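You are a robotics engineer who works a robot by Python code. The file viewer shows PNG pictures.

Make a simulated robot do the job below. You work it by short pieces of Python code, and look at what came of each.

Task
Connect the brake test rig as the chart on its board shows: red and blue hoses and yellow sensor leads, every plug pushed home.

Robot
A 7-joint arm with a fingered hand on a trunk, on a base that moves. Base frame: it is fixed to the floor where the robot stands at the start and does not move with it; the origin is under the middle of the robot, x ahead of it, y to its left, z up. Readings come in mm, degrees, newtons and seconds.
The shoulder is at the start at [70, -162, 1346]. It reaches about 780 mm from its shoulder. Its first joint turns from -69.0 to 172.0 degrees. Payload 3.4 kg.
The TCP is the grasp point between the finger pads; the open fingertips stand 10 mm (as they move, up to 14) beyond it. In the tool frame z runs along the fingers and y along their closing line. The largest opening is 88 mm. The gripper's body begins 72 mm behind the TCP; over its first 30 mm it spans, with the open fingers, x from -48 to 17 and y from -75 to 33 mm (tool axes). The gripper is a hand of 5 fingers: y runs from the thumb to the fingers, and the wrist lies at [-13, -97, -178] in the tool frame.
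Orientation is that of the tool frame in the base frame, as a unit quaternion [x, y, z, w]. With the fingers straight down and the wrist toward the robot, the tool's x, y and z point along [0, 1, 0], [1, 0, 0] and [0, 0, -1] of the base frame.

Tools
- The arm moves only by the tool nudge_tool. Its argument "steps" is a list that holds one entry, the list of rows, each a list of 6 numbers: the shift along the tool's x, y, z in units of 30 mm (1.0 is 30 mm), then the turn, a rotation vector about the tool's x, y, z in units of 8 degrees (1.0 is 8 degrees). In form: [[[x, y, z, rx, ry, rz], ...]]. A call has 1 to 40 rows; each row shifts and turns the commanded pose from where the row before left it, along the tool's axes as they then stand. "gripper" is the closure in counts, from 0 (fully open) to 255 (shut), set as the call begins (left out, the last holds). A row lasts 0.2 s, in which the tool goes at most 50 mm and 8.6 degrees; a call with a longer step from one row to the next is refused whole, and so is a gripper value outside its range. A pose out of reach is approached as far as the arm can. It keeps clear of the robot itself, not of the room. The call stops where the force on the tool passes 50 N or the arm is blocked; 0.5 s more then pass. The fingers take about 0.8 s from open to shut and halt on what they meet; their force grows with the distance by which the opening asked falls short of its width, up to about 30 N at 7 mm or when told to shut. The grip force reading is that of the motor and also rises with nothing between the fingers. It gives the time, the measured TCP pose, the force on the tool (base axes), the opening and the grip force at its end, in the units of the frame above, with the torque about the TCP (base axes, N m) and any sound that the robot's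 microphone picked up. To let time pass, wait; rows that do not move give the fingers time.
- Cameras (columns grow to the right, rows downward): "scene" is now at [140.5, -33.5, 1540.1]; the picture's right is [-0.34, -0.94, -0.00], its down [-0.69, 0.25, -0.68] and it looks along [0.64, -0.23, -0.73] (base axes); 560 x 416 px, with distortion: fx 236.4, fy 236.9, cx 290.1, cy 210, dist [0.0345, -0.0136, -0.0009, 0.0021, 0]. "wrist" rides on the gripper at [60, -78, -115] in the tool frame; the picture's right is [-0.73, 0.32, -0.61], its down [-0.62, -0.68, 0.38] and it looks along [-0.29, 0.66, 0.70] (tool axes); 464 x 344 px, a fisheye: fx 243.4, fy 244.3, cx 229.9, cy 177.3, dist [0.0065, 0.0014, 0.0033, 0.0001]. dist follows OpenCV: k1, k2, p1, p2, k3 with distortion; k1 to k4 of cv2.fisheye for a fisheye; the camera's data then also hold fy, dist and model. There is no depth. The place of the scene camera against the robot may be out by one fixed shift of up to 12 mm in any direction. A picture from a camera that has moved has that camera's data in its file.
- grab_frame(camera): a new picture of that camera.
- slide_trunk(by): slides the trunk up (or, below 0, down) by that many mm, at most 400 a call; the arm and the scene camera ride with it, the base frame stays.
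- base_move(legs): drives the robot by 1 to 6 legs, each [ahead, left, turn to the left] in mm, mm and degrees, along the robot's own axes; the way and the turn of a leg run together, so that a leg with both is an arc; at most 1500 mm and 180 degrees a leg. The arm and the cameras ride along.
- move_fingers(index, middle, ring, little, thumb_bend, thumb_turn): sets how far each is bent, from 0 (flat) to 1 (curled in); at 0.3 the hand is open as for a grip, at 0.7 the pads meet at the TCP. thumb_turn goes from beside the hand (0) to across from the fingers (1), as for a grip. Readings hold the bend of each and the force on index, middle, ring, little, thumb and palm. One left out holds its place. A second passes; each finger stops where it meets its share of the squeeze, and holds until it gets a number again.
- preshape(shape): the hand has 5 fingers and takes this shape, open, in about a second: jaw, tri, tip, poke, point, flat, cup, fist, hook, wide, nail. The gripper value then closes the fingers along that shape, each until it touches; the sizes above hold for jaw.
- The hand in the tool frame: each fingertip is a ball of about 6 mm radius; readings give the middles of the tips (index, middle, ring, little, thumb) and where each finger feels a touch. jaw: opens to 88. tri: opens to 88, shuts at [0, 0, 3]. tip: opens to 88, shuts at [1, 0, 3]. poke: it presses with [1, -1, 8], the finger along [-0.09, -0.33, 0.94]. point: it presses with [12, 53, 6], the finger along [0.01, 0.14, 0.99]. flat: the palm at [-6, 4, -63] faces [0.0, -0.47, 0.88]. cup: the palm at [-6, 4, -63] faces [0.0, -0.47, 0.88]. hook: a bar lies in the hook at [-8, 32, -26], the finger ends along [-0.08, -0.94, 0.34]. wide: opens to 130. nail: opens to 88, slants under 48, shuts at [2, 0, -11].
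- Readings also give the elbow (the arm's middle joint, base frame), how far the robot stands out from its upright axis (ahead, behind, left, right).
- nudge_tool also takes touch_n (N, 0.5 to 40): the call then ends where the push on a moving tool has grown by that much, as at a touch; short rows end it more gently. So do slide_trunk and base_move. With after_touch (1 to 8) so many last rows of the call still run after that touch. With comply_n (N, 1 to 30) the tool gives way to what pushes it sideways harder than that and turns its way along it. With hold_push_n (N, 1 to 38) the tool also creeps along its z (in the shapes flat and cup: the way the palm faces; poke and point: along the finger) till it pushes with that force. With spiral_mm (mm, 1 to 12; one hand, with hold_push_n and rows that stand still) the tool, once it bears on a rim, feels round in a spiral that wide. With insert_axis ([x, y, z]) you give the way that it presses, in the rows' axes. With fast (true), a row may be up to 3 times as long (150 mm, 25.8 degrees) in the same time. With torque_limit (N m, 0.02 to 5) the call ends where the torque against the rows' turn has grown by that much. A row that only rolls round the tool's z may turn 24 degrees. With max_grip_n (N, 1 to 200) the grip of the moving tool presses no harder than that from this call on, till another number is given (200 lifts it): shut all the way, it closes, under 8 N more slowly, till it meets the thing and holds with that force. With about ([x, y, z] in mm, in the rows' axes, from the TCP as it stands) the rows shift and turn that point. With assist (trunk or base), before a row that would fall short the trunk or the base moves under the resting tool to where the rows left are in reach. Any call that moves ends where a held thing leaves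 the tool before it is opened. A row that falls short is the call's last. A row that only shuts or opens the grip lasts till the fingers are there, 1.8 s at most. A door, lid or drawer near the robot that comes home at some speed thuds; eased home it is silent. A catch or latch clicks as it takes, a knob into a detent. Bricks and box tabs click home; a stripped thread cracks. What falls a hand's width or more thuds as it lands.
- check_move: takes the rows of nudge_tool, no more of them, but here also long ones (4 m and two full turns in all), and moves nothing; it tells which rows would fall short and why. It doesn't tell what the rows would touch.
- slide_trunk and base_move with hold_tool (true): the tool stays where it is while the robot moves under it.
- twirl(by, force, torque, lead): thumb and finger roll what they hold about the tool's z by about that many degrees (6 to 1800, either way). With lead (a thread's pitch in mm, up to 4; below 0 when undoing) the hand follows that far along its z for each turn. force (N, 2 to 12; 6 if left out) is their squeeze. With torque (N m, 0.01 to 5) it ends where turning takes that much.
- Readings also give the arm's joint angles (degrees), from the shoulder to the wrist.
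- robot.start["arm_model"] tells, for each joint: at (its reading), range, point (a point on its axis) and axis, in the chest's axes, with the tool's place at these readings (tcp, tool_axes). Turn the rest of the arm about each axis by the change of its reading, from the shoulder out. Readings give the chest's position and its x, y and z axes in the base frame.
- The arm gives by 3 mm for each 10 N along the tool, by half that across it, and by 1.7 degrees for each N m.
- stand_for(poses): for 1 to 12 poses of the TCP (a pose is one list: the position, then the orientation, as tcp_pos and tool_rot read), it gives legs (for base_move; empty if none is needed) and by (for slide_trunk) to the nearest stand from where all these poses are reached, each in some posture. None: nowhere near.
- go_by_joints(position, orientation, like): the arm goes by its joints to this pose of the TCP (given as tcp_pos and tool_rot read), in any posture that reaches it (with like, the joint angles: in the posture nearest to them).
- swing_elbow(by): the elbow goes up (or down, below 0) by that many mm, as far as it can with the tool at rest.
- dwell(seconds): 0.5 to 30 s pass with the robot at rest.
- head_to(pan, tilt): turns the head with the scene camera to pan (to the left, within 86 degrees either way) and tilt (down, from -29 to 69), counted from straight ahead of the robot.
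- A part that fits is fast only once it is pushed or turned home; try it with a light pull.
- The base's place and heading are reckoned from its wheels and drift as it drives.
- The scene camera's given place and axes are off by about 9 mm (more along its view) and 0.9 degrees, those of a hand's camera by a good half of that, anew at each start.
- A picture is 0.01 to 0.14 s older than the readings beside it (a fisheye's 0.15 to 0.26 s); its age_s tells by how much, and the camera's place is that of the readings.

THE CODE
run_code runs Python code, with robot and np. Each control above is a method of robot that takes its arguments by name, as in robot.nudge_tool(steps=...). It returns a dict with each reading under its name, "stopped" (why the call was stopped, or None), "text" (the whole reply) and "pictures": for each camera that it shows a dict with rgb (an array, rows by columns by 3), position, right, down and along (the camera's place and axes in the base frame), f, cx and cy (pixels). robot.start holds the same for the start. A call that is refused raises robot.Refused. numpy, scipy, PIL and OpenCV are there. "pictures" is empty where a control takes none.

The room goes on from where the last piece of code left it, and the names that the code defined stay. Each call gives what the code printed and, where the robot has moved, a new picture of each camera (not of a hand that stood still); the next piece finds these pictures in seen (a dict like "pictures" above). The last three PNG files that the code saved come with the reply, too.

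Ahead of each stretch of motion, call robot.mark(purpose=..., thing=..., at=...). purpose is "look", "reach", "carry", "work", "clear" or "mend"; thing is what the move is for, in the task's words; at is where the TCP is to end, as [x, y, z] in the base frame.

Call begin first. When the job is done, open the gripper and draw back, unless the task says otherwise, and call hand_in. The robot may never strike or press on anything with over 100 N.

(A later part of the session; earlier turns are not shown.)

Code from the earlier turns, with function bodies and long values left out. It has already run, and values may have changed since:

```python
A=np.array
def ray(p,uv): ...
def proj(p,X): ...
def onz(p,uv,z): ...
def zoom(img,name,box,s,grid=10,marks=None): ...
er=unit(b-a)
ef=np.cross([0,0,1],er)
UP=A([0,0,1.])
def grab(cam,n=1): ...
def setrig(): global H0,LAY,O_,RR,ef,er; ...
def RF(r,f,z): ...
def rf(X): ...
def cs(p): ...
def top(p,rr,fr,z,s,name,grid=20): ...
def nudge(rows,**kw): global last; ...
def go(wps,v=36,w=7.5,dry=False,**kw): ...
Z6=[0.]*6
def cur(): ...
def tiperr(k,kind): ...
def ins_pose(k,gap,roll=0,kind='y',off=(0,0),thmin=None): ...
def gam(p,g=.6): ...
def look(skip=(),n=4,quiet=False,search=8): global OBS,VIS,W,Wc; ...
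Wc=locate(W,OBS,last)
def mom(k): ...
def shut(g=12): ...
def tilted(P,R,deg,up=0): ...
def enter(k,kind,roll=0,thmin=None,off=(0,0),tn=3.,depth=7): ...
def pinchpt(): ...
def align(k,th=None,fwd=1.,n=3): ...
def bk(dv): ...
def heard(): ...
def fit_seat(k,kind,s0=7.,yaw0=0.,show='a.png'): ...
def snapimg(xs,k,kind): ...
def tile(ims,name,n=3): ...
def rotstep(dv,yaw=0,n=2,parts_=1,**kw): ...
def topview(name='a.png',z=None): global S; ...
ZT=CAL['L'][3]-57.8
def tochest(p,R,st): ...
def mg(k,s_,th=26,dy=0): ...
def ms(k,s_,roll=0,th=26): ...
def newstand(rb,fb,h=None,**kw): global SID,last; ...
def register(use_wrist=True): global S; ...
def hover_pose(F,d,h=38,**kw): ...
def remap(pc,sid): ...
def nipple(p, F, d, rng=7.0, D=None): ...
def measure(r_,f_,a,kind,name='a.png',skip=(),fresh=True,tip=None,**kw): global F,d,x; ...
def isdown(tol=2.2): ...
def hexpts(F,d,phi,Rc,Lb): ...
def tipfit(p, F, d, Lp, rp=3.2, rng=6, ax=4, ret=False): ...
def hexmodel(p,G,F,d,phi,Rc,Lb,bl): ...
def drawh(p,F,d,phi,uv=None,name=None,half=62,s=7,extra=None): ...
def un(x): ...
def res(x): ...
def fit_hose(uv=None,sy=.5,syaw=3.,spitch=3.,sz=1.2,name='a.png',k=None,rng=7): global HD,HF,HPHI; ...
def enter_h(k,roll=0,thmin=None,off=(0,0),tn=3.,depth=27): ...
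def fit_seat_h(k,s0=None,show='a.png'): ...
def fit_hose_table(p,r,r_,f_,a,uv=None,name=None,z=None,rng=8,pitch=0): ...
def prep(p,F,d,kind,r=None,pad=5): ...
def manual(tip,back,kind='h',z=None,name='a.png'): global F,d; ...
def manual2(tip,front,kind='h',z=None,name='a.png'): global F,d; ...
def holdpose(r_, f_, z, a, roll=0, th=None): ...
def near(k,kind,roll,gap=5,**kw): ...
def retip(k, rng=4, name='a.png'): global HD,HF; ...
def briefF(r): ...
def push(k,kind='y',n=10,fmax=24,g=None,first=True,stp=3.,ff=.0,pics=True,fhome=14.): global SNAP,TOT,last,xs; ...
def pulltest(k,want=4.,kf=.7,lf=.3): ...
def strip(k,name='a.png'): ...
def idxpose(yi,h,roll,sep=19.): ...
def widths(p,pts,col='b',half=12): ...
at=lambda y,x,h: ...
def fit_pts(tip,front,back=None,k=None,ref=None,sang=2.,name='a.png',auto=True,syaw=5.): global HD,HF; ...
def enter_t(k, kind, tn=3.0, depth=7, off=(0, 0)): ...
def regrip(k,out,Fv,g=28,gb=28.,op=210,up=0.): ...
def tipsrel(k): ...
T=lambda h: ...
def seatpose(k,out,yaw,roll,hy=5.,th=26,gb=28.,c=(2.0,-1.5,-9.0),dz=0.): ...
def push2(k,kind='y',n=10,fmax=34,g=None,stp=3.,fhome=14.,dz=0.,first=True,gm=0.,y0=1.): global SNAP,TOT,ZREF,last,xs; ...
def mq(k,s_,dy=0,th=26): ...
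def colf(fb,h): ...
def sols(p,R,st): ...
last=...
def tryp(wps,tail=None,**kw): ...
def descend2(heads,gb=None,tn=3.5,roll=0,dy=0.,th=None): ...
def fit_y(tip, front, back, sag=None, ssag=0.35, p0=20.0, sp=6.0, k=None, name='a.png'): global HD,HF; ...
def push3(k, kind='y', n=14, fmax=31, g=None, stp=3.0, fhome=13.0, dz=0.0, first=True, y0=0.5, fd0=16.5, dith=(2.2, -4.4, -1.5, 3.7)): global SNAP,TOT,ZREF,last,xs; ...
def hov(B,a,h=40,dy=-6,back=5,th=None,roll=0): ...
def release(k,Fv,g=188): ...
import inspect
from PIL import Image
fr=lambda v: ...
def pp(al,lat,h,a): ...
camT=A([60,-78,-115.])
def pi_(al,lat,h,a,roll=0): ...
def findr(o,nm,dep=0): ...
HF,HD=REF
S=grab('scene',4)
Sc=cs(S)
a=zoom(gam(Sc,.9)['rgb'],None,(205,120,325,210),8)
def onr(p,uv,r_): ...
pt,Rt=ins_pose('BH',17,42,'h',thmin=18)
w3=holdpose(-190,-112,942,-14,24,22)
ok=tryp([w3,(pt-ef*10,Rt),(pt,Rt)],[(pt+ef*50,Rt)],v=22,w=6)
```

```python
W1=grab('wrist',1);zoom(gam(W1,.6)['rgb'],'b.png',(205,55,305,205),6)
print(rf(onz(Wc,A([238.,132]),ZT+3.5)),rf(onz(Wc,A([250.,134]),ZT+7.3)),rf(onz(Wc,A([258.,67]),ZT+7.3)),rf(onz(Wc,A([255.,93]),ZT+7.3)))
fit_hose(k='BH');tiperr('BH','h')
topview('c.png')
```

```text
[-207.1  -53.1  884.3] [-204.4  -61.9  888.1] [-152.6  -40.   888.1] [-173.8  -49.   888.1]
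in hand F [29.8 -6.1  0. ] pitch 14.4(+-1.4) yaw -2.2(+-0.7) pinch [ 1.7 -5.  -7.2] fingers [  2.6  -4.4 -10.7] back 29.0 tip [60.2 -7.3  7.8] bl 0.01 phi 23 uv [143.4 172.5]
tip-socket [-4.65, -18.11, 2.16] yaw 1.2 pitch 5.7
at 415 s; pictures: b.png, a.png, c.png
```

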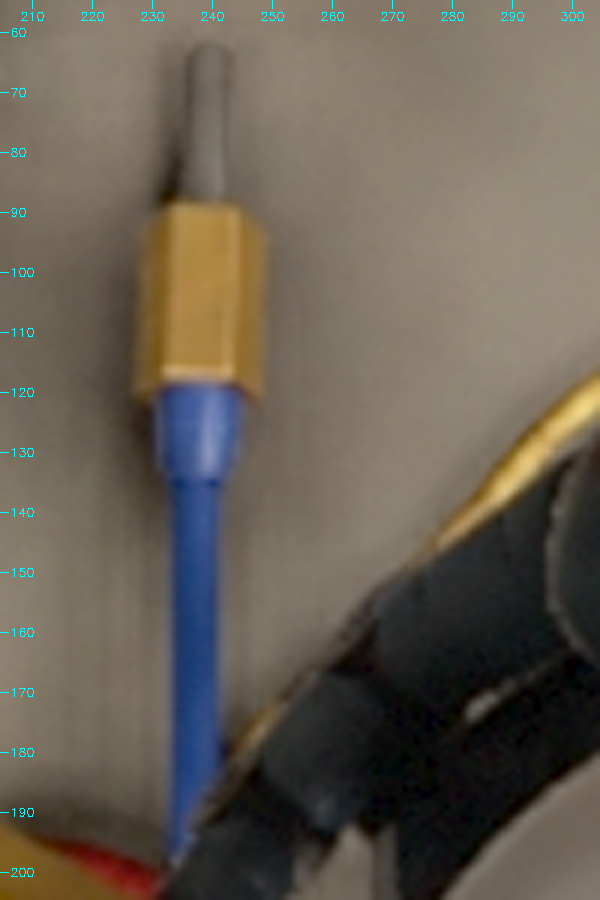

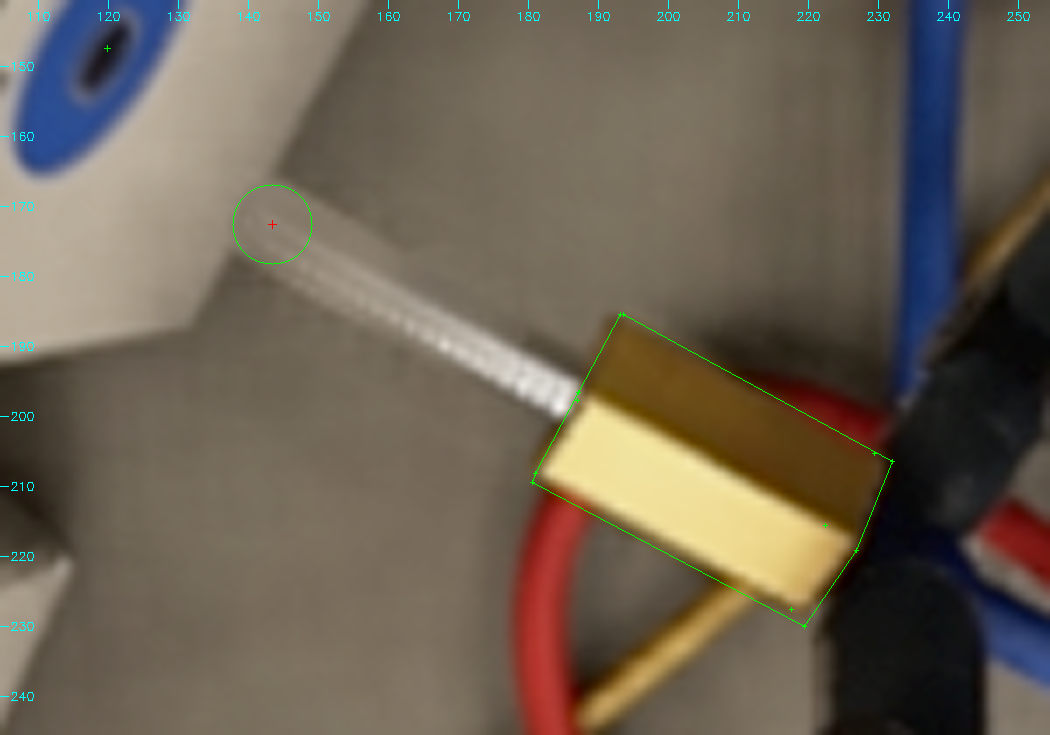

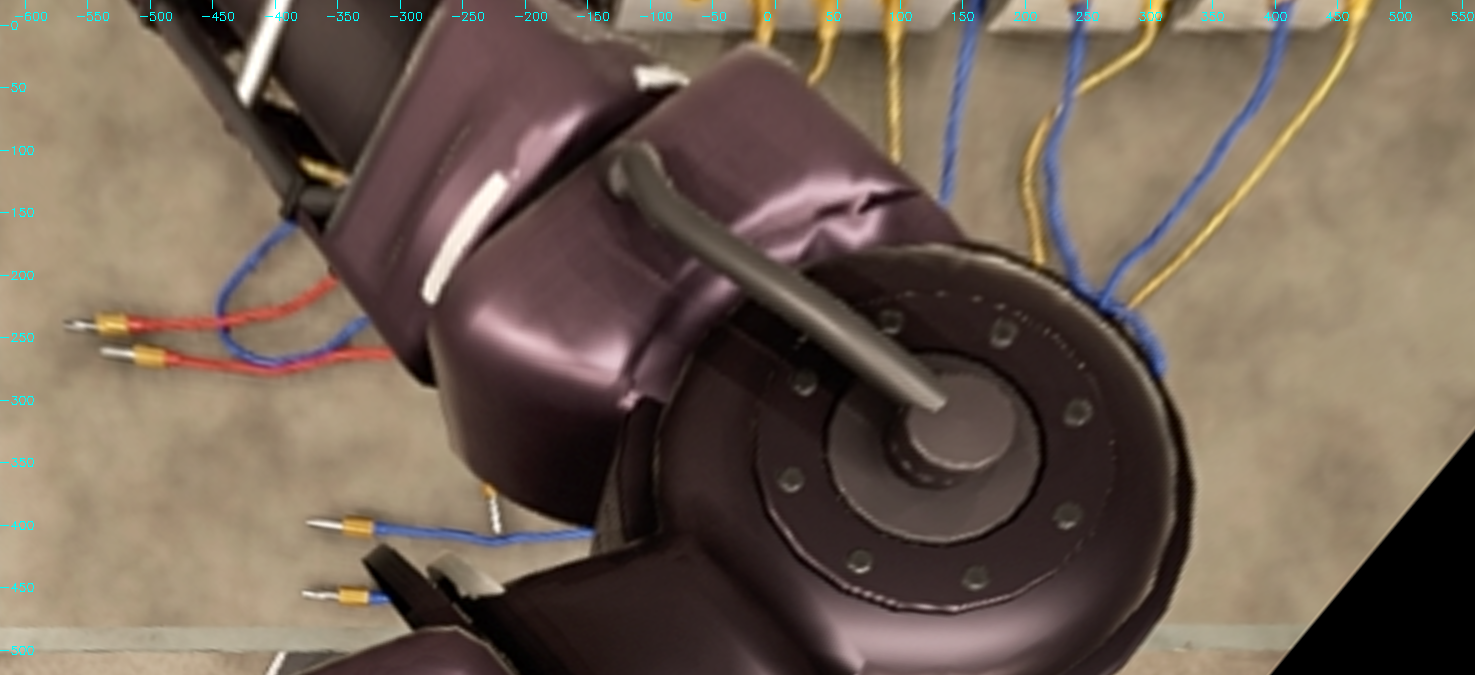

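```python
look();fit_hose(k='BH',name=None);tiperr('BH','h')
near('BH','h',42,5,thmin=16)
look();fit_hose(k='BH');tiperr('BH','h')
```

```text
vis [-262.4  -76.5  926.8] cam [-239.   -59.6 1072.2] {'AH': [-0.0, -0.0], 'AS': [0.1, 0.1], 'BH': [-0.1, -0.1], 'BS': [0.1, 0.0]} []
in hand F [29.9 -6.3 -0.4] pitch 13.7(+-1.4) yaw -2.7(+-0.8) pinch [ 1.8 -5.  -7.2] fingers [  2.6  -4.4 -10.7] back 29.0 tip [60.3 -7.8  7. ] bl -0.03 phi 23 uv [143.1 172.5]
tip-socket [-4.65, -17.67, 3.48] yaw 1.1 pitch 6.7
t 416.0 tcp [-261.4  -66.1  927.7] F [-0.1 -0.3 -1.6] w 0.0 ff [15.5, 0.1, 0.0, 0.0, 13.6, 0.0] tips [3.8, 2.6, -10.6] [1.5, -12.3, -10.8] q [81, 6, 140, 88, -60, -40, 25] el [-358. -223. 1320.] zc 1392.7 | None ['touch: [[2.2, -0.2, -8.3], -, -, -, [2.8, -9.4, -8.6]]', "joints allow a turn about the tool's z of: [70.0, -180.0]"]
vis [-260.4  -64.7  928.2] cam [-235.7  -37.2 1071.8] {'AS': [-0.0, 0.0], 'BH': [-0.0, -0.2], 'BS': [0.1, 0.1]} []
in hand F [29.6 -6.   0. ] pitch 13.0(+-1.4) yaw -2.5(+-0.8) pinch [ 1.6 -4.7 -6.4] fingers [  2.6  -4.4 -10.7] back 28.7 tip [60.1 -7.4  7.1] bl -0.15 phi 23 uv [143.8 172.2]
tip-socket [0.21, -5.06, -0.27] yaw -2.0 pitch 2.4
at 416 s; pictures: scene, wrist, a.png
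```

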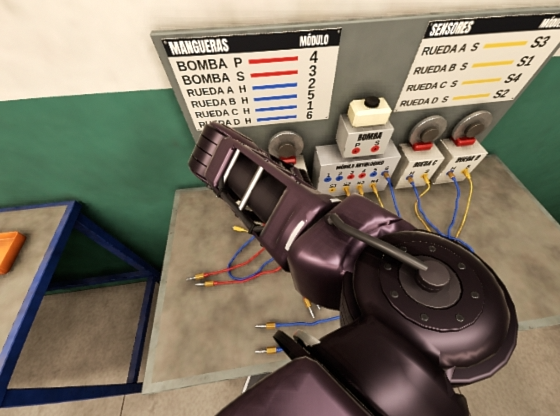

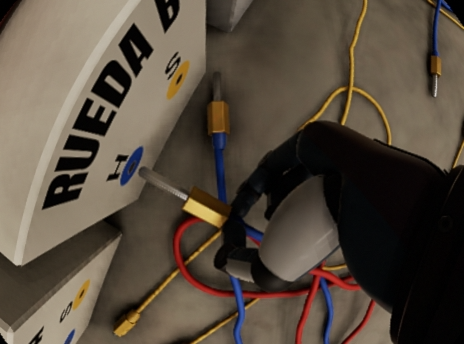

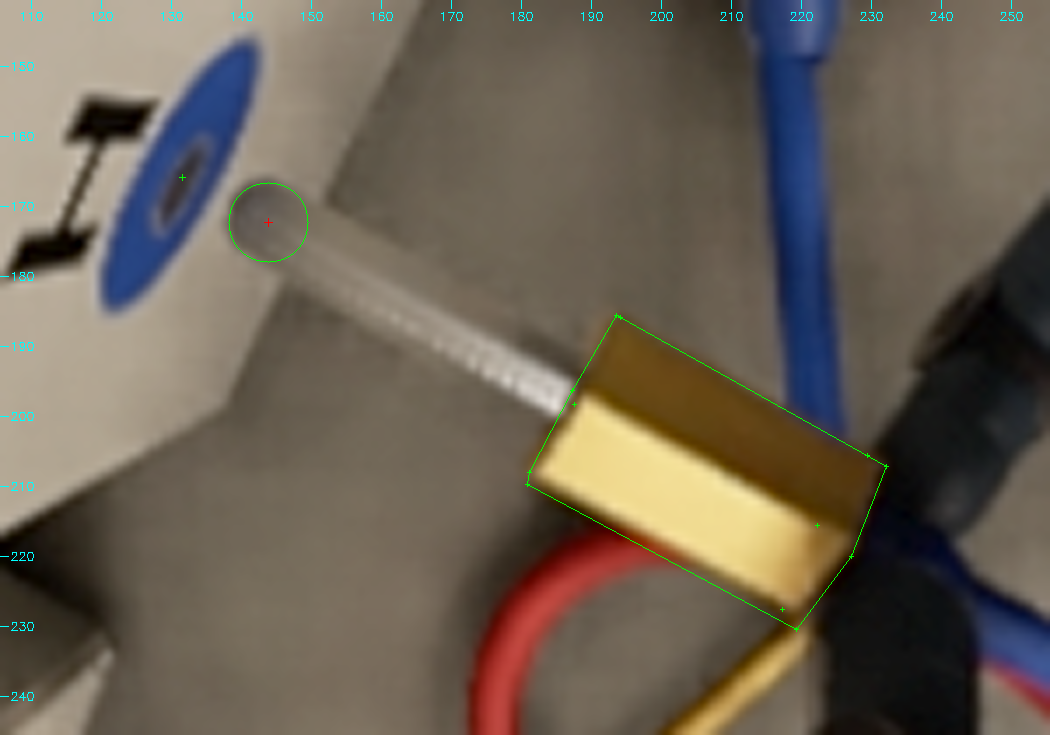

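```python
enter_h('BH',42,thmin=15,tn=4)
look();xs,im=fit_seat_h('BH',None,None);Image.fromarray(im).save('a.png');mom('BH');tipsrel('BH')
```

```text
t 418.0 tcp [-258.2  -59.2  928.9] F [ 0.3 -2.2 -0.6] w 0.0 ff [15.6, 0.0, 0.0, 0.1, 13.9, 0.0] tips [3.8, 2.6, -10.6] [0.3, -13.4, -10.3] q [81, 7, 140, 85, -65, -40, 29] el [-355. -224. 1321.] zc 1392.7 | stopped in row 7: the force on the tool changed by as much as was asked; the commanded pose now lies on the row's line, as far along as the tool got ['touch: [[2.8, -0.1, -8.0], -, -, -, [2.5, -9.3, -7.8]]', "joints allow a turn about the tool's z of: [70.0, -170.0]", "stopped in row 7: the force on the tool changed by as much as was asked; the commanded pose now lies on the row's line, as far along as the tool got"]
vis [-259.2  -58.1  928.5] cam [-234.9  -27.8 1071.5] {'AS': [-0.0, 0.0], 'BS': [0.0, -0.0]} []
seat: out 29.9 yaw -0.1 lat -0.0 grip back 28.7 phi 23
F [ 0.3 -2.2 -0.6] M about hole [29.8  2.7 23.6]
index [  7.8 -57.4  -4. ] thumb [ -5.  -59.8   5.8] mid [  1.4 -58.6   0.9]
at 418 s; pictures: scene, wrist, a.png
```

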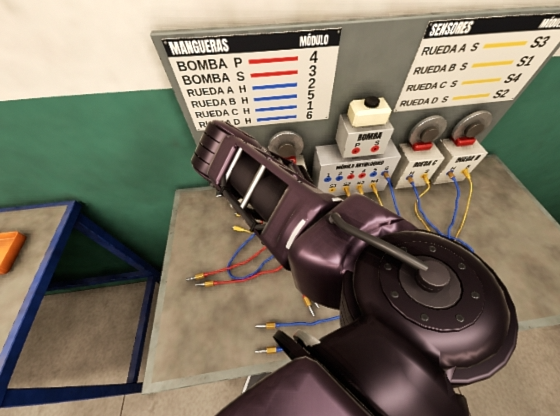

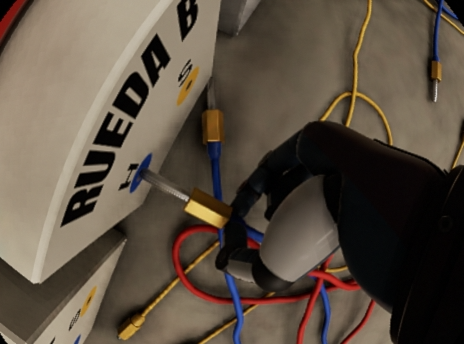

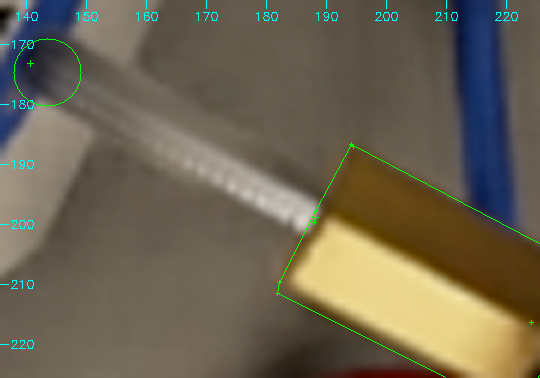

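```python
nudge([bk(-UP*1.0-er*.4),bk(-UP*.4+ef*.7)]+[bk(ef*1.3)]*3+[bk(ef*2)]*5,touch_n=4)
look();xs,im=fit_seat_h('BH',None,None);Image.fromarray(im).save('a.png');mom('BH');tipsrel('BH')
```

```text
t 420.0 tcp [-260.5  -58.1  927.1] F [ 0.7 -3.8 -1.5] w 0.0 ff [16.0, 0.0, 0.0, 0.1, 14.0, 0.1] tips [3.8, 2.6, -10.6] [0.3, -13.4, -10.3] q [80, 7, 140, 85, -65, -40, 29] el [-356. -223. 1319.] zc 1393.3 | stopped in row 6: the force on the tool changed by as much as was asked; the commanded pose now lies on the row's line, as far along as the tool got ['touch: [[2.0, -0.4, -8.4], -, -, -, [2.0, -9.0, -7.4]]', "joints allow a turn about the tool's z of: [70.0, -170.0]", "stopped in row 6: the force on the tool changed by as much as was asked; the commanded pose now lies on the row's line, as far along as the tool got"]
vis [-259.9  -57.6  927.7] cam [-235.7  -27.4 1070.8] {'BS': [0.0, 0.0]} []
seat: out 29.9 yaw -0.8 lat -0.1 grip back 28.2 phi 24
F [ 0.7 -3.8 -1.5] M about hole [111.4   5.5   6.5]
index [  7.1 -56.9  -4.8] thumb [ -5.7 -59.4   5. ] mid [  0.7 -58.1   0.1]
at 420 s; pictures: scene, wrist, a.png
```

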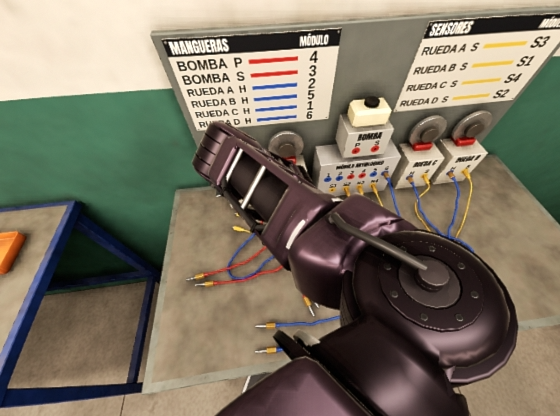

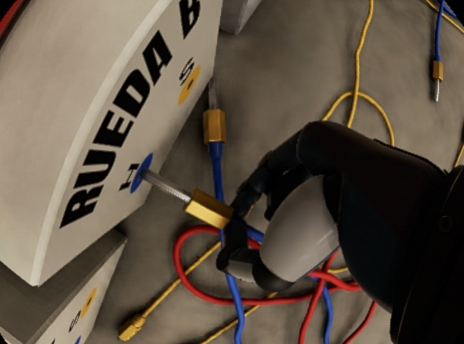

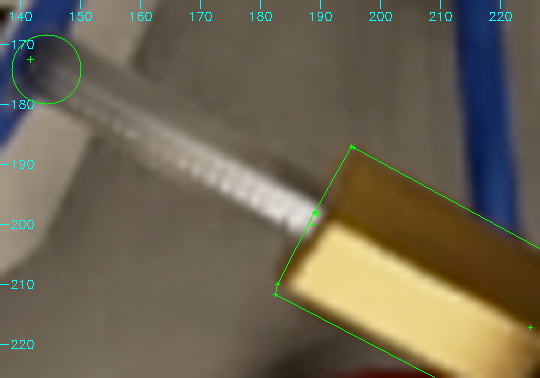

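```python
look(n=8,quiet=True)
H=RF(*LAY['BH']);ang=np.linspace(0,2*np.pi,25)[:-1]
m=[proj(Wc,H+3.6*(er*np.cos(a)+UP*np.sin(a))) for a in ang[::3]]+[proj(Wc,H+11*(er*np.cos(a)+UP*np.sin(a))) for a in ang]
a=zoom(gam(Wc,.55)['rgb'],None,(120,148,170,198),14);b=zoom(gam(Wc,.55)['rgb'],None,(120,148,170,198),14,marks=m);tile([a,b],'a.png',2)
for dz in(-4,0,4): print(dz,proj(Wc,H+UP*dz-ef*3.2),proj(Wc,H+UP*dz))
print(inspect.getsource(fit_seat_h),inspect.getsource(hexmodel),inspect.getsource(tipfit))
```

```text
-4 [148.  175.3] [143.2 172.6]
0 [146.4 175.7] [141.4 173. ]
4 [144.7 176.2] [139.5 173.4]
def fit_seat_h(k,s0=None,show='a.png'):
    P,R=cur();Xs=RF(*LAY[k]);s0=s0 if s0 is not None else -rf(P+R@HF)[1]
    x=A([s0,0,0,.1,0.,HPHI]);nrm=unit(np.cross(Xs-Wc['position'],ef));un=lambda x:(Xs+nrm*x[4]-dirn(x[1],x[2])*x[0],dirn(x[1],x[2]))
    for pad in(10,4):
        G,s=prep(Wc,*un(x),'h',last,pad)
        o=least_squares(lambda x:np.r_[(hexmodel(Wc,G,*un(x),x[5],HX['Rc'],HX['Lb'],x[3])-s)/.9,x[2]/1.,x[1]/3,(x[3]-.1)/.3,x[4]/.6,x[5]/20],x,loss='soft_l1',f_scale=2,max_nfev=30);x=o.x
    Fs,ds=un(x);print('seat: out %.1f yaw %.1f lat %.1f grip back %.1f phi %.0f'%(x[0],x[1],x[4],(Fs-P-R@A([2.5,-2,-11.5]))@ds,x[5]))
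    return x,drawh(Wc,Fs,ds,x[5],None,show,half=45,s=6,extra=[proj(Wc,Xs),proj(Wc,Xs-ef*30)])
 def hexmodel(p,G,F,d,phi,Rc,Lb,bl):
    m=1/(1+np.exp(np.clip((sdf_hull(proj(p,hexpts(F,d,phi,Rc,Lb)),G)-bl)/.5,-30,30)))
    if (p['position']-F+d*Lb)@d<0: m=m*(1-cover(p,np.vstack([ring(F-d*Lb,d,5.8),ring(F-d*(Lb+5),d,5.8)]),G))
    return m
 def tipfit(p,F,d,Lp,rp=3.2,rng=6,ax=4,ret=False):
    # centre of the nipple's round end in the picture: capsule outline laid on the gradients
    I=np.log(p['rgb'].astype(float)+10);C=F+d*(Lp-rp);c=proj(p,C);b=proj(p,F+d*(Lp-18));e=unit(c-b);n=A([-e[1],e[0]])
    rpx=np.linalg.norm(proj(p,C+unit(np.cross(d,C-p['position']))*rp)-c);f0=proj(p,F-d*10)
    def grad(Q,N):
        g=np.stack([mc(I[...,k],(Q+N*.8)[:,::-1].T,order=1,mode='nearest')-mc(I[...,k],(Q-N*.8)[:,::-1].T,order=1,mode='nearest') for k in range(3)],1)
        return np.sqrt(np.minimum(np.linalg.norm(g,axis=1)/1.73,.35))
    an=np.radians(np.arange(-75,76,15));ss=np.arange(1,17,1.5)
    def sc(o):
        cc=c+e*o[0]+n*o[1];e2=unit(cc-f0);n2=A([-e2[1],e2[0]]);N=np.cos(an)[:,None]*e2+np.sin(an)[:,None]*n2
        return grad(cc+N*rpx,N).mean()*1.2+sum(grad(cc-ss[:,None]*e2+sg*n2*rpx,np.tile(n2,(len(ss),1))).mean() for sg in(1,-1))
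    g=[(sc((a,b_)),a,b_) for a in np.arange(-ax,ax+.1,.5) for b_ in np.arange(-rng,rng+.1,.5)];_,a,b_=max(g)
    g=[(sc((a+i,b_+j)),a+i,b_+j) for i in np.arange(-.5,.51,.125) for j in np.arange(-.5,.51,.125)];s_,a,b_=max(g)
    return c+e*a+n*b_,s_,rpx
at 420 s; pictures: a.png
```

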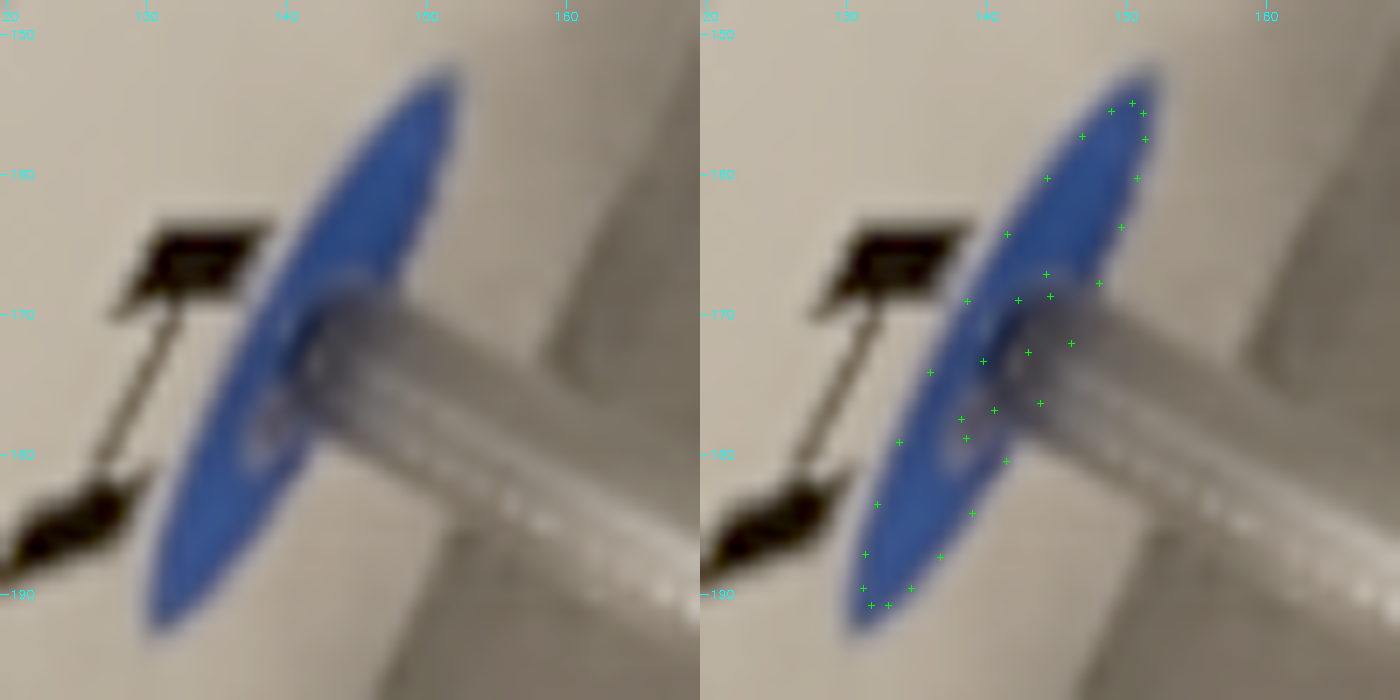

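```python
H0=(HF.copy(),HD.copy())
for uv in([145.9,175],[145.,174.4]):
    HF,HD=H0;fit_hose(uv=A(uv),k='BH',sz=2.5,spitch=6);tiperr('BH','h')
HF,HD=H0;fit_hose(k='BH',sz=2.5,spitch=6,rng=3);tiperr('BH','h')
g=robot.grab_frame(camera='wrist');print(g.keys(),g.get('ft_force'))
```

```text
in hand F [27.8 -6.   0.8] pitch 13.8(+-1.3) yaw -2.2(+-0.8) pinch [ 0.9 -4.9 -5.9] fingers [  2.   -4.9 -10.4] back 27.7 tip [58.2 -7.2  8.3] bl -0.17 phi 17 uv [145.9 175. ]
tip-socket [-0.4, 0.86, -4.04] yaw -1.5 pitch 0.5
in hand F [28.3 -6.6 -0.5] pitch 13.1(+-1.6) yaw -3.1(+-0.8) pinch [ 1.2 -5.1 -6.8] fingers [  2.   -4.9 -10.4] back 27.9 tip [58.8 -8.3  6.6] bl -0.36 phi 21 uv [145.  174.4]
tip-socket [-0.02, 1.05, -2.02] yaw -1.4 pitch 1.6
in hand F [28.5 -6.6 -0.9] pitch 12.6(+-1.6) yaw -2.9(+-0.9) pinch [ 1.3 -5.2 -7. ] fingers [  2.   -4.9 -10.4] back 27.9 tip [59.  -8.2  5.9] bl -0.40 phi 24 uv [145.2 173.5]
tip-socket [0.53, 1.09, -1.56] yaw -1.8 pitch 1.9
dict_keys(['stopped', 'text', 'taken', 'pictures']) None
at 420 s; pictures: a.png
```

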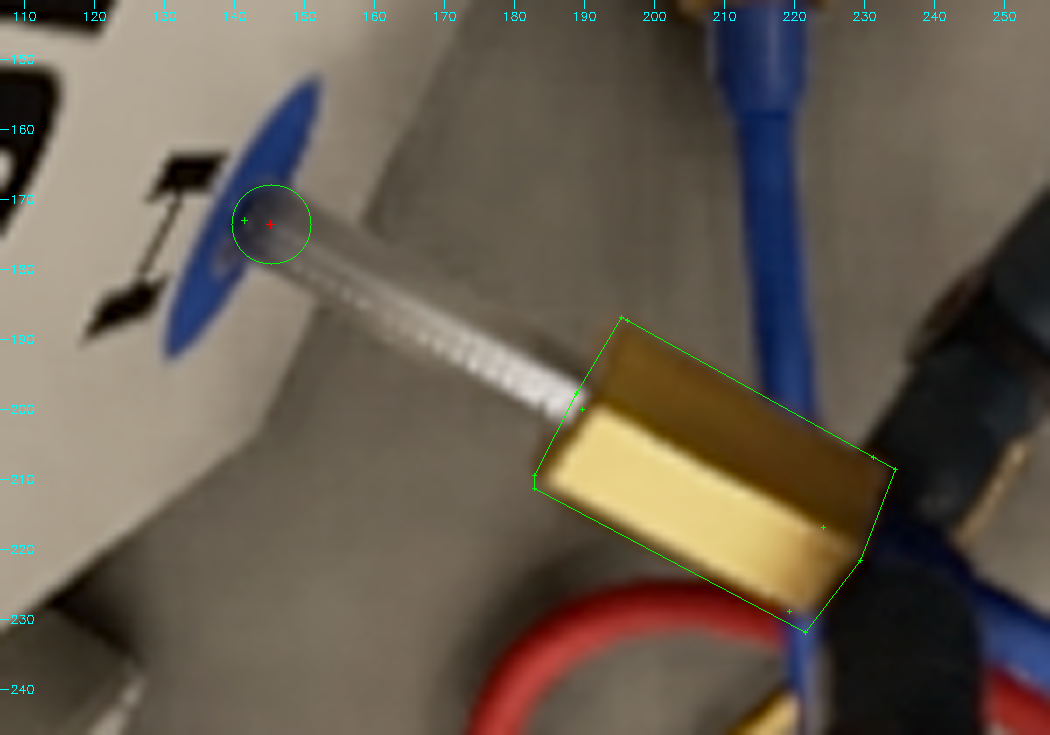

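```python
robot.mark(purpose='mend',thing='hose plug into B H',at=(cur()[0]-ef*3+UP*3).tolist())
nudge([bk(-ef*2.2),bk(-ef*1.8+UP*1.),bk(UP*1.5),bk(UP*.5),Z6])
look(n=6);fit_hose(k='BH',sz=2.5,spitch=6,rng=3);tiperr('BH','h')
```

```text
t 421.1 tcp [-258.7  -60.4  931.3] F [ 0.1 -0.3 -0.1] w 0.0 ff [16.1, 0.0, 0.1, 0.0, 14.6, 0.0] tips [3.8, 2.6, -10.6] [0.4, -13.4, -10.9] q [81, 6, 140, 87, -64, -40, 28] el [-357. -222. 1323.] zc 1392.7 | None ['touch: [[3.4, -0.4, -7.6], -, -, -, [3.2, -8.8, -8.8]]', "joints allow a turn about the tool's z of: [70.0, -180.0]"]
vis [-259.8  -59.9  930.4] cam [-235.6  -29.4 1073.5] {'AS': [-0.0, 0.0], 'BS': [0.0, -0.0]} []
in hand F [ 30.9 -10.9  -6.2] pitch 7.2(+-2.3) yaw -5.5(+-1.4) pinch [ 1.7 -8.  -9.9] fingers [  2.1  -4.9 -10.8] back 29.6 tip [ 61.9 -13.9  -2.3] bl -1.93 phi 8 uv [140.2 170.9]
tip-socket [2.02, -0.44, 12.12] yaw -3.4 pitch 7.6
at 421 s; pictures: scene, wrist, a.png
```

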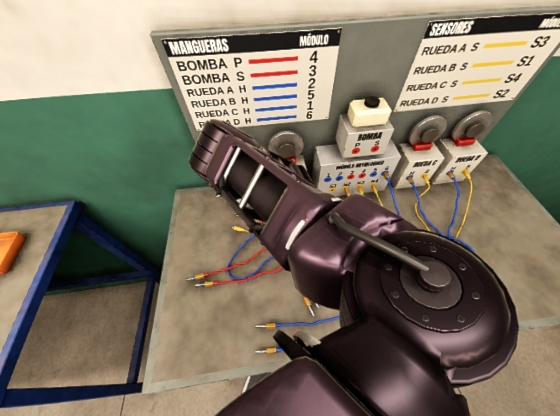

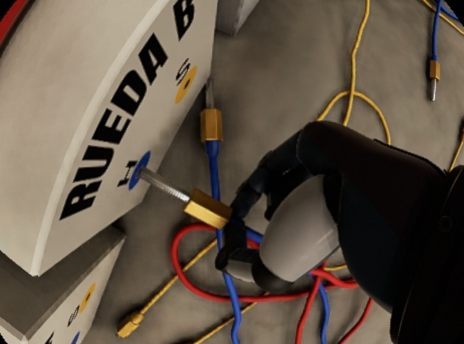

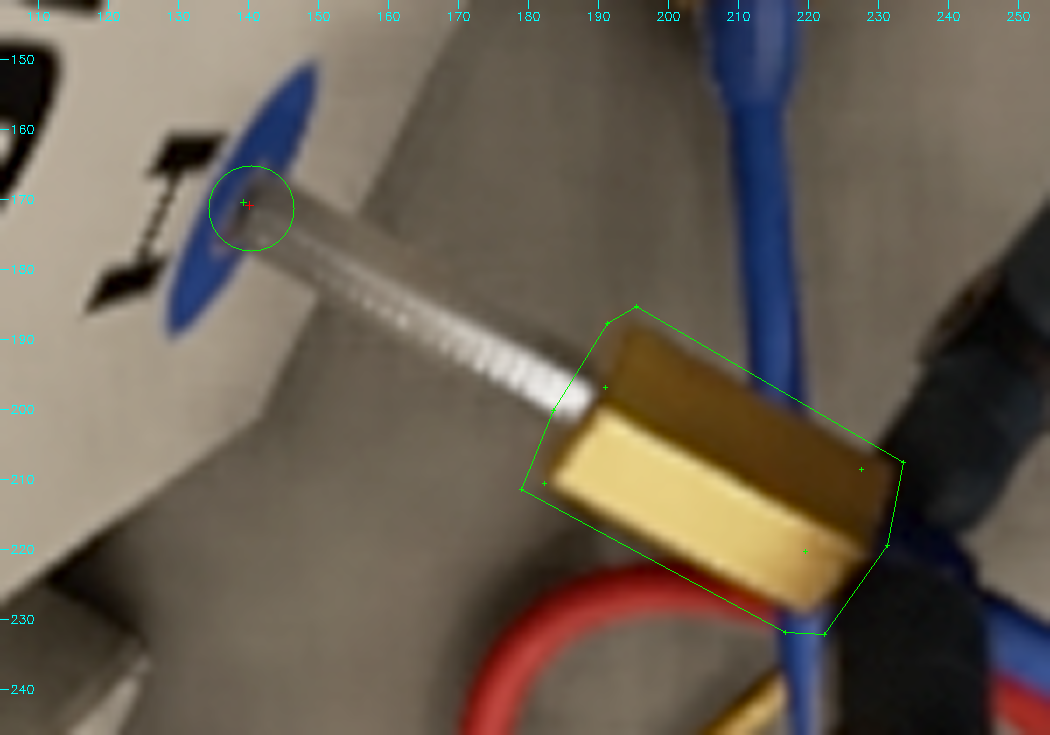

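```python
HF,HD=H0;HPHI=23;fit_hose(uv=A([145.2,173.6]),k='BH',sz=2.5,spitch=6,name=None);tiperr('BH','h')
robot.mark(purpose='work',thing='hose plug into BH',at=(cur()[0]+ef*32).tolist())
nudge([bk(ef*1.3)]*5+[bk(ef*2)]*7,touch_n=4)
look();xs,im=fit_seat_h('BH',None,None);Image.fromarray(im).save('a.png');mom('BH');tipsrel('BH')
```

```text
in hand F [28.5 -6.   0.6] pitch 13.0(+-1.5) yaw -2.1(+-0.8) pinch [ 0.9 -5.  -5.8] fingers [  2.1  -4.9 -10.8] back 28.3 tip [59.  -7.2  7.7] bl -0.21 phi 23 uv [145.2 173.6]
tip-socket [0.08, -0.99, -0.03] yaw -2.0 pitch 1.0
t 423.8 tcp [-261.1  -41.1  931.4] F [-0.2 -2.9 -1.2] w 0.0 ff [15.1, 0.1, 0.0, 0.1, 16.5, 0.0] tips [3.9, 2.3, -10.9] [-0.1, -12.8, -10.6] q [80, 8, 139, 81, -69, -40, 34] el [-349. -216. 1322.] zc 1392.4 | None ['touch: [[2.8, -0.8, -8.2], -, -, -, [1.7, -9.9, -6.9]]', "joints allow a turn about the tool's z of: [60.0, -170.0]"]
vis [-260.6  -41.8  931.2] cam [-236.6  -11.3 1074.3] {} []
seat: out 19.5 yaw -9.9 lat 4.4 grip back 22.4 phi 4
F [-0.2 -2.9 -1.2] M about hole [72.2 -6.3 12. ]
index [  6.4 -41.   -0.8] thumb [ -5.9 -44.    8.3] mid [  0.2 -42.5   3.7]
at 424 s; pictures: scene, wrist, a.png
```

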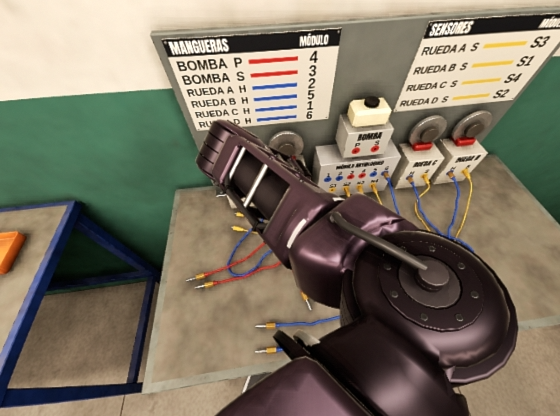

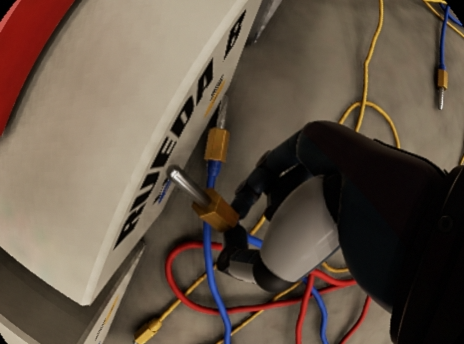

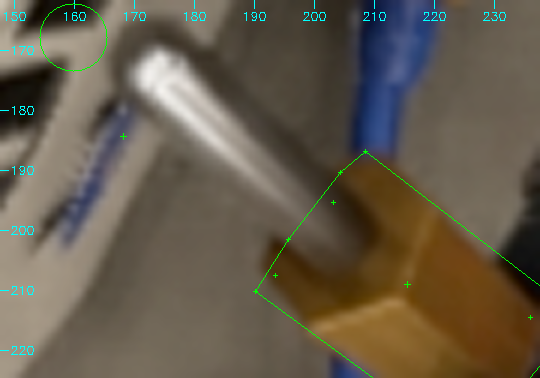

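```python
top(gam(Wc,.6),(-480,20),(-300,20),ZT+4,2.4,'a.png',20)
zoom(gam(Wc,.6)['rgb'],'b.png',(130,140,290,280),6)
```

```text
at 424 s; pictures: a.png, b.png
```

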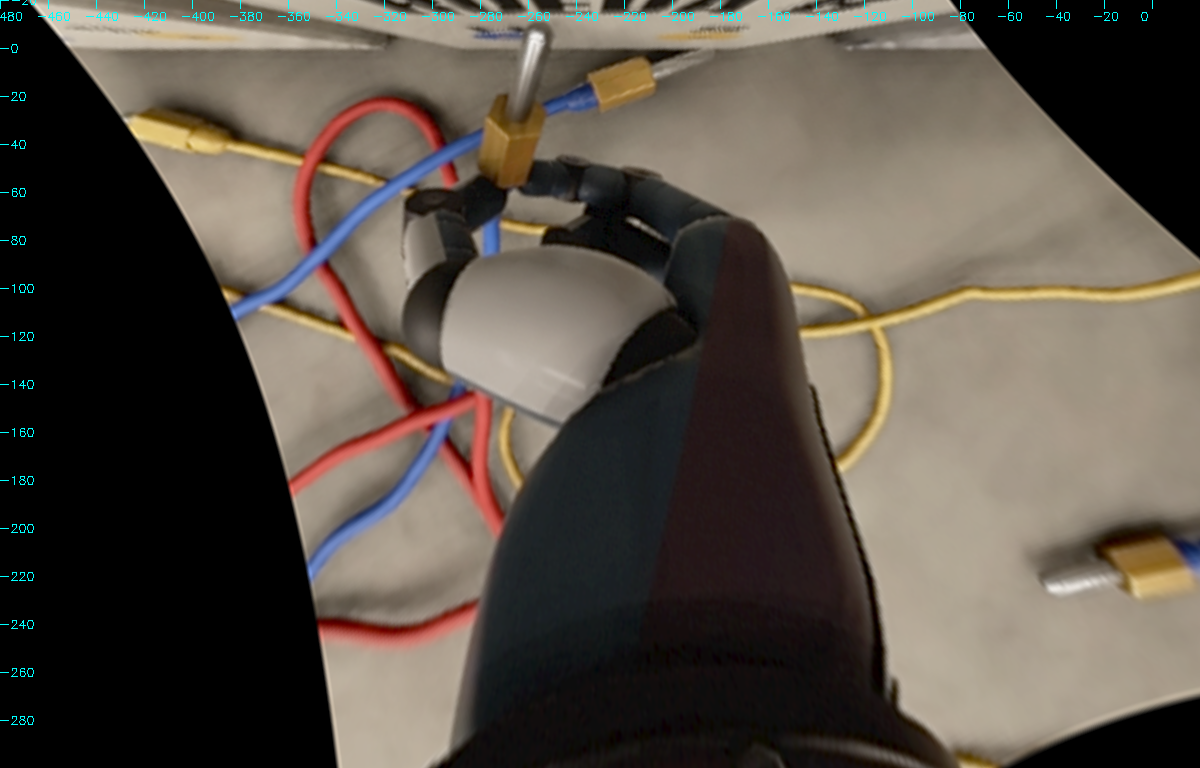

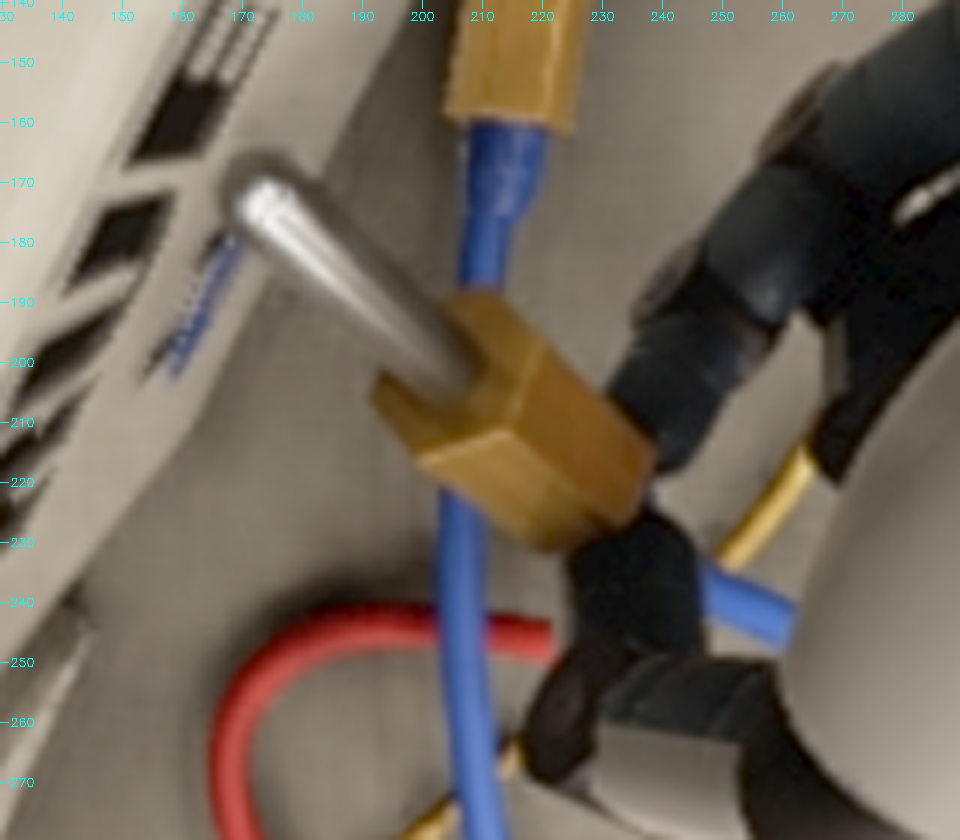

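```python
P,R=cur()
w1=(P-ef*26,R);w2=holdpose(-205,-84,932,-15,22,22);w3=holdpose(-152,-78,ZT+30,-30,3);w4=holdpose(-150,-78,ZT+13,-30,0)
for w in (w2,w3,w4): print(rf(w[0]+w[1]@camT))
ok=tryp([w1,w2,w3,w4],v=18,w=6)
robot.mark(purpose='mend',thing='blue hose plug (for B H)',at=w4[0].tolist())
if ok:
    go([w1,w2,w3,w4],v=18,w=6)
    look();zoom(gam(Wc,.6)['rgb'],'b.png',(110,110,350,290),4)
    P,R=cur();print([(P+R@A(last['fingertips'][i]))[2]-ZT for i in(0,4)])
```

```text
[-227.8  -62.2 1070.8]
[-210.4  -36.3 1033.8]
[-213.8  -33.2 1012.9]
12 every row is in reach
t 426.8 tcp [-145.5  -75.6  885.8] F [ 1.2 -0.8  6.9] w 0.0 ff [0.0, 0.0, 0.0, 0.0, 22.8, 0.0] tips [4.4, -0.3, -10.7] [1.3, -8.3, -11.7] q [57, -2, 118, 60, -133, -41, 141] el [-361. -283. 1214.] zc 1393.4 | None ['touch: [-, -, -, -, [2.4, -9.0, -9.1]]', "joints allow a turn about the tool's z of: [160.0, -60.0]"]
vis [-147.6  -73.9  886.4] cam [-213.8  -32.3 1012.4] {'BS': [0.0, -0.0], '1': [-0.0, 0.0], 'S1': [-0.0, -0.0]} []
[np.float64(17.143336658667295), np.float64(16.721561573993768)]
at 427 s; pictures: scene, wrist, b.png
```

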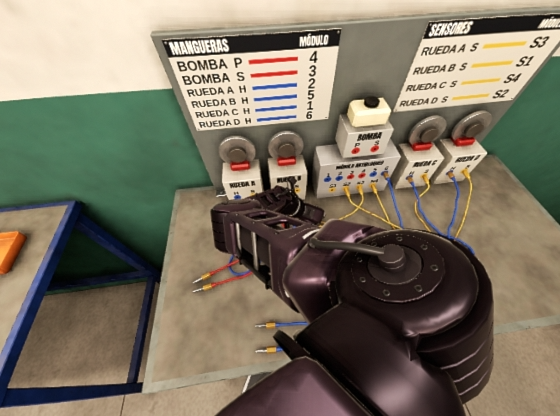

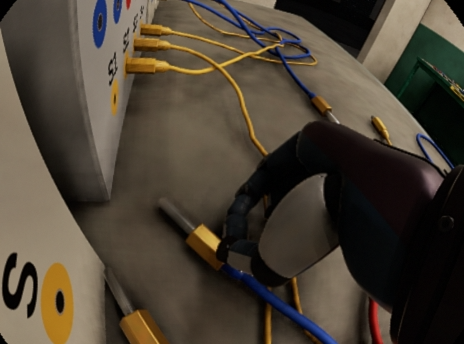

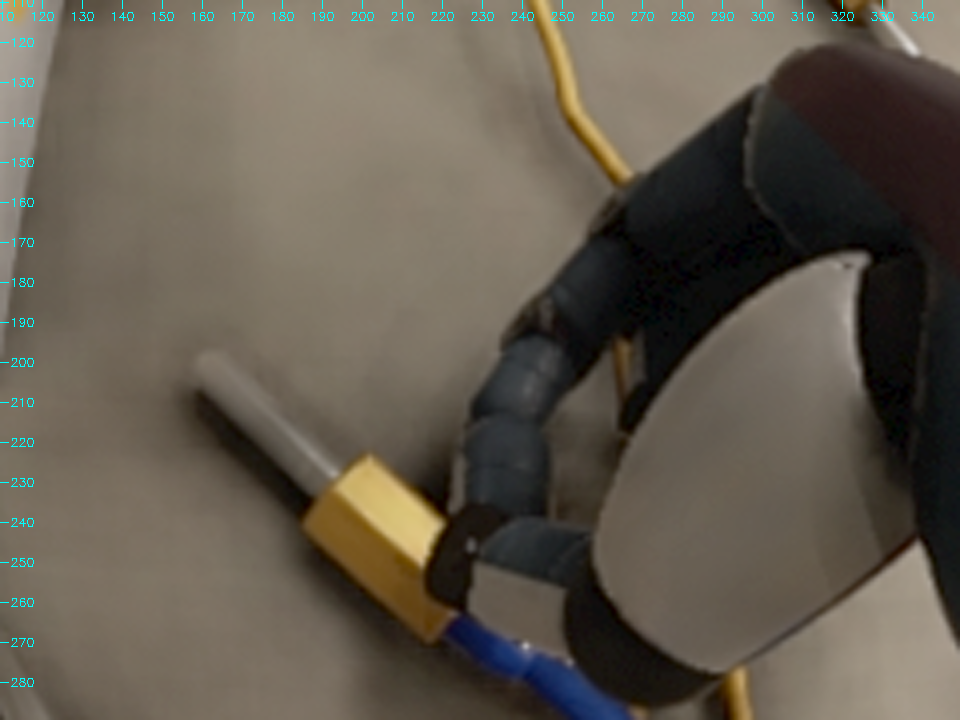

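```python
P,R=cur();robot.mark(purpose='mend',thing='blue hose plug (for B H)',at=(P+UP*22-ef*4).tolist())
nudge([bk(UP*5),bk(UP*9-ef*2),bk(UP*6-ef*2),bk(UP*2)],gripper=192)
look();zoom(gam(Wc,.6)['rgb'],'b.png',(110,150,350,330),4)
top(gam(Wc,.6),(-300,20),(-200,20),ZT+6,3.4,'a.png',20)
```

```text
t 428.0 tcp [-146.3  -76.8  906. ] F [0.1 1.1 0.2] w 21.7 ff [0.0, 0.0, 0.1, 0.0, 0.1, 0.0] tips [1.5, 17.2, -11.5] [2.2, -17.7, -10.4] q [64, -3, 126, 68, -141, -35, 141] el [-375. -272. 1242.] zc 1391.7 | None ["joints allow a turn about the tool's z of: [160.0, -60.0]"]
vis [-148.   -77.2  905.1] cam [-214.4  -35.6 1031. ] {'BS': [0.0, -0.0], '1': [-0.0, -0.0], '2': [-0.0, -0.0], '3': [-0.0, 0.0], 'S1': [0.0, 0.0]} []
at 428 s; pictures: scene, wrist, b.png, a.png
```

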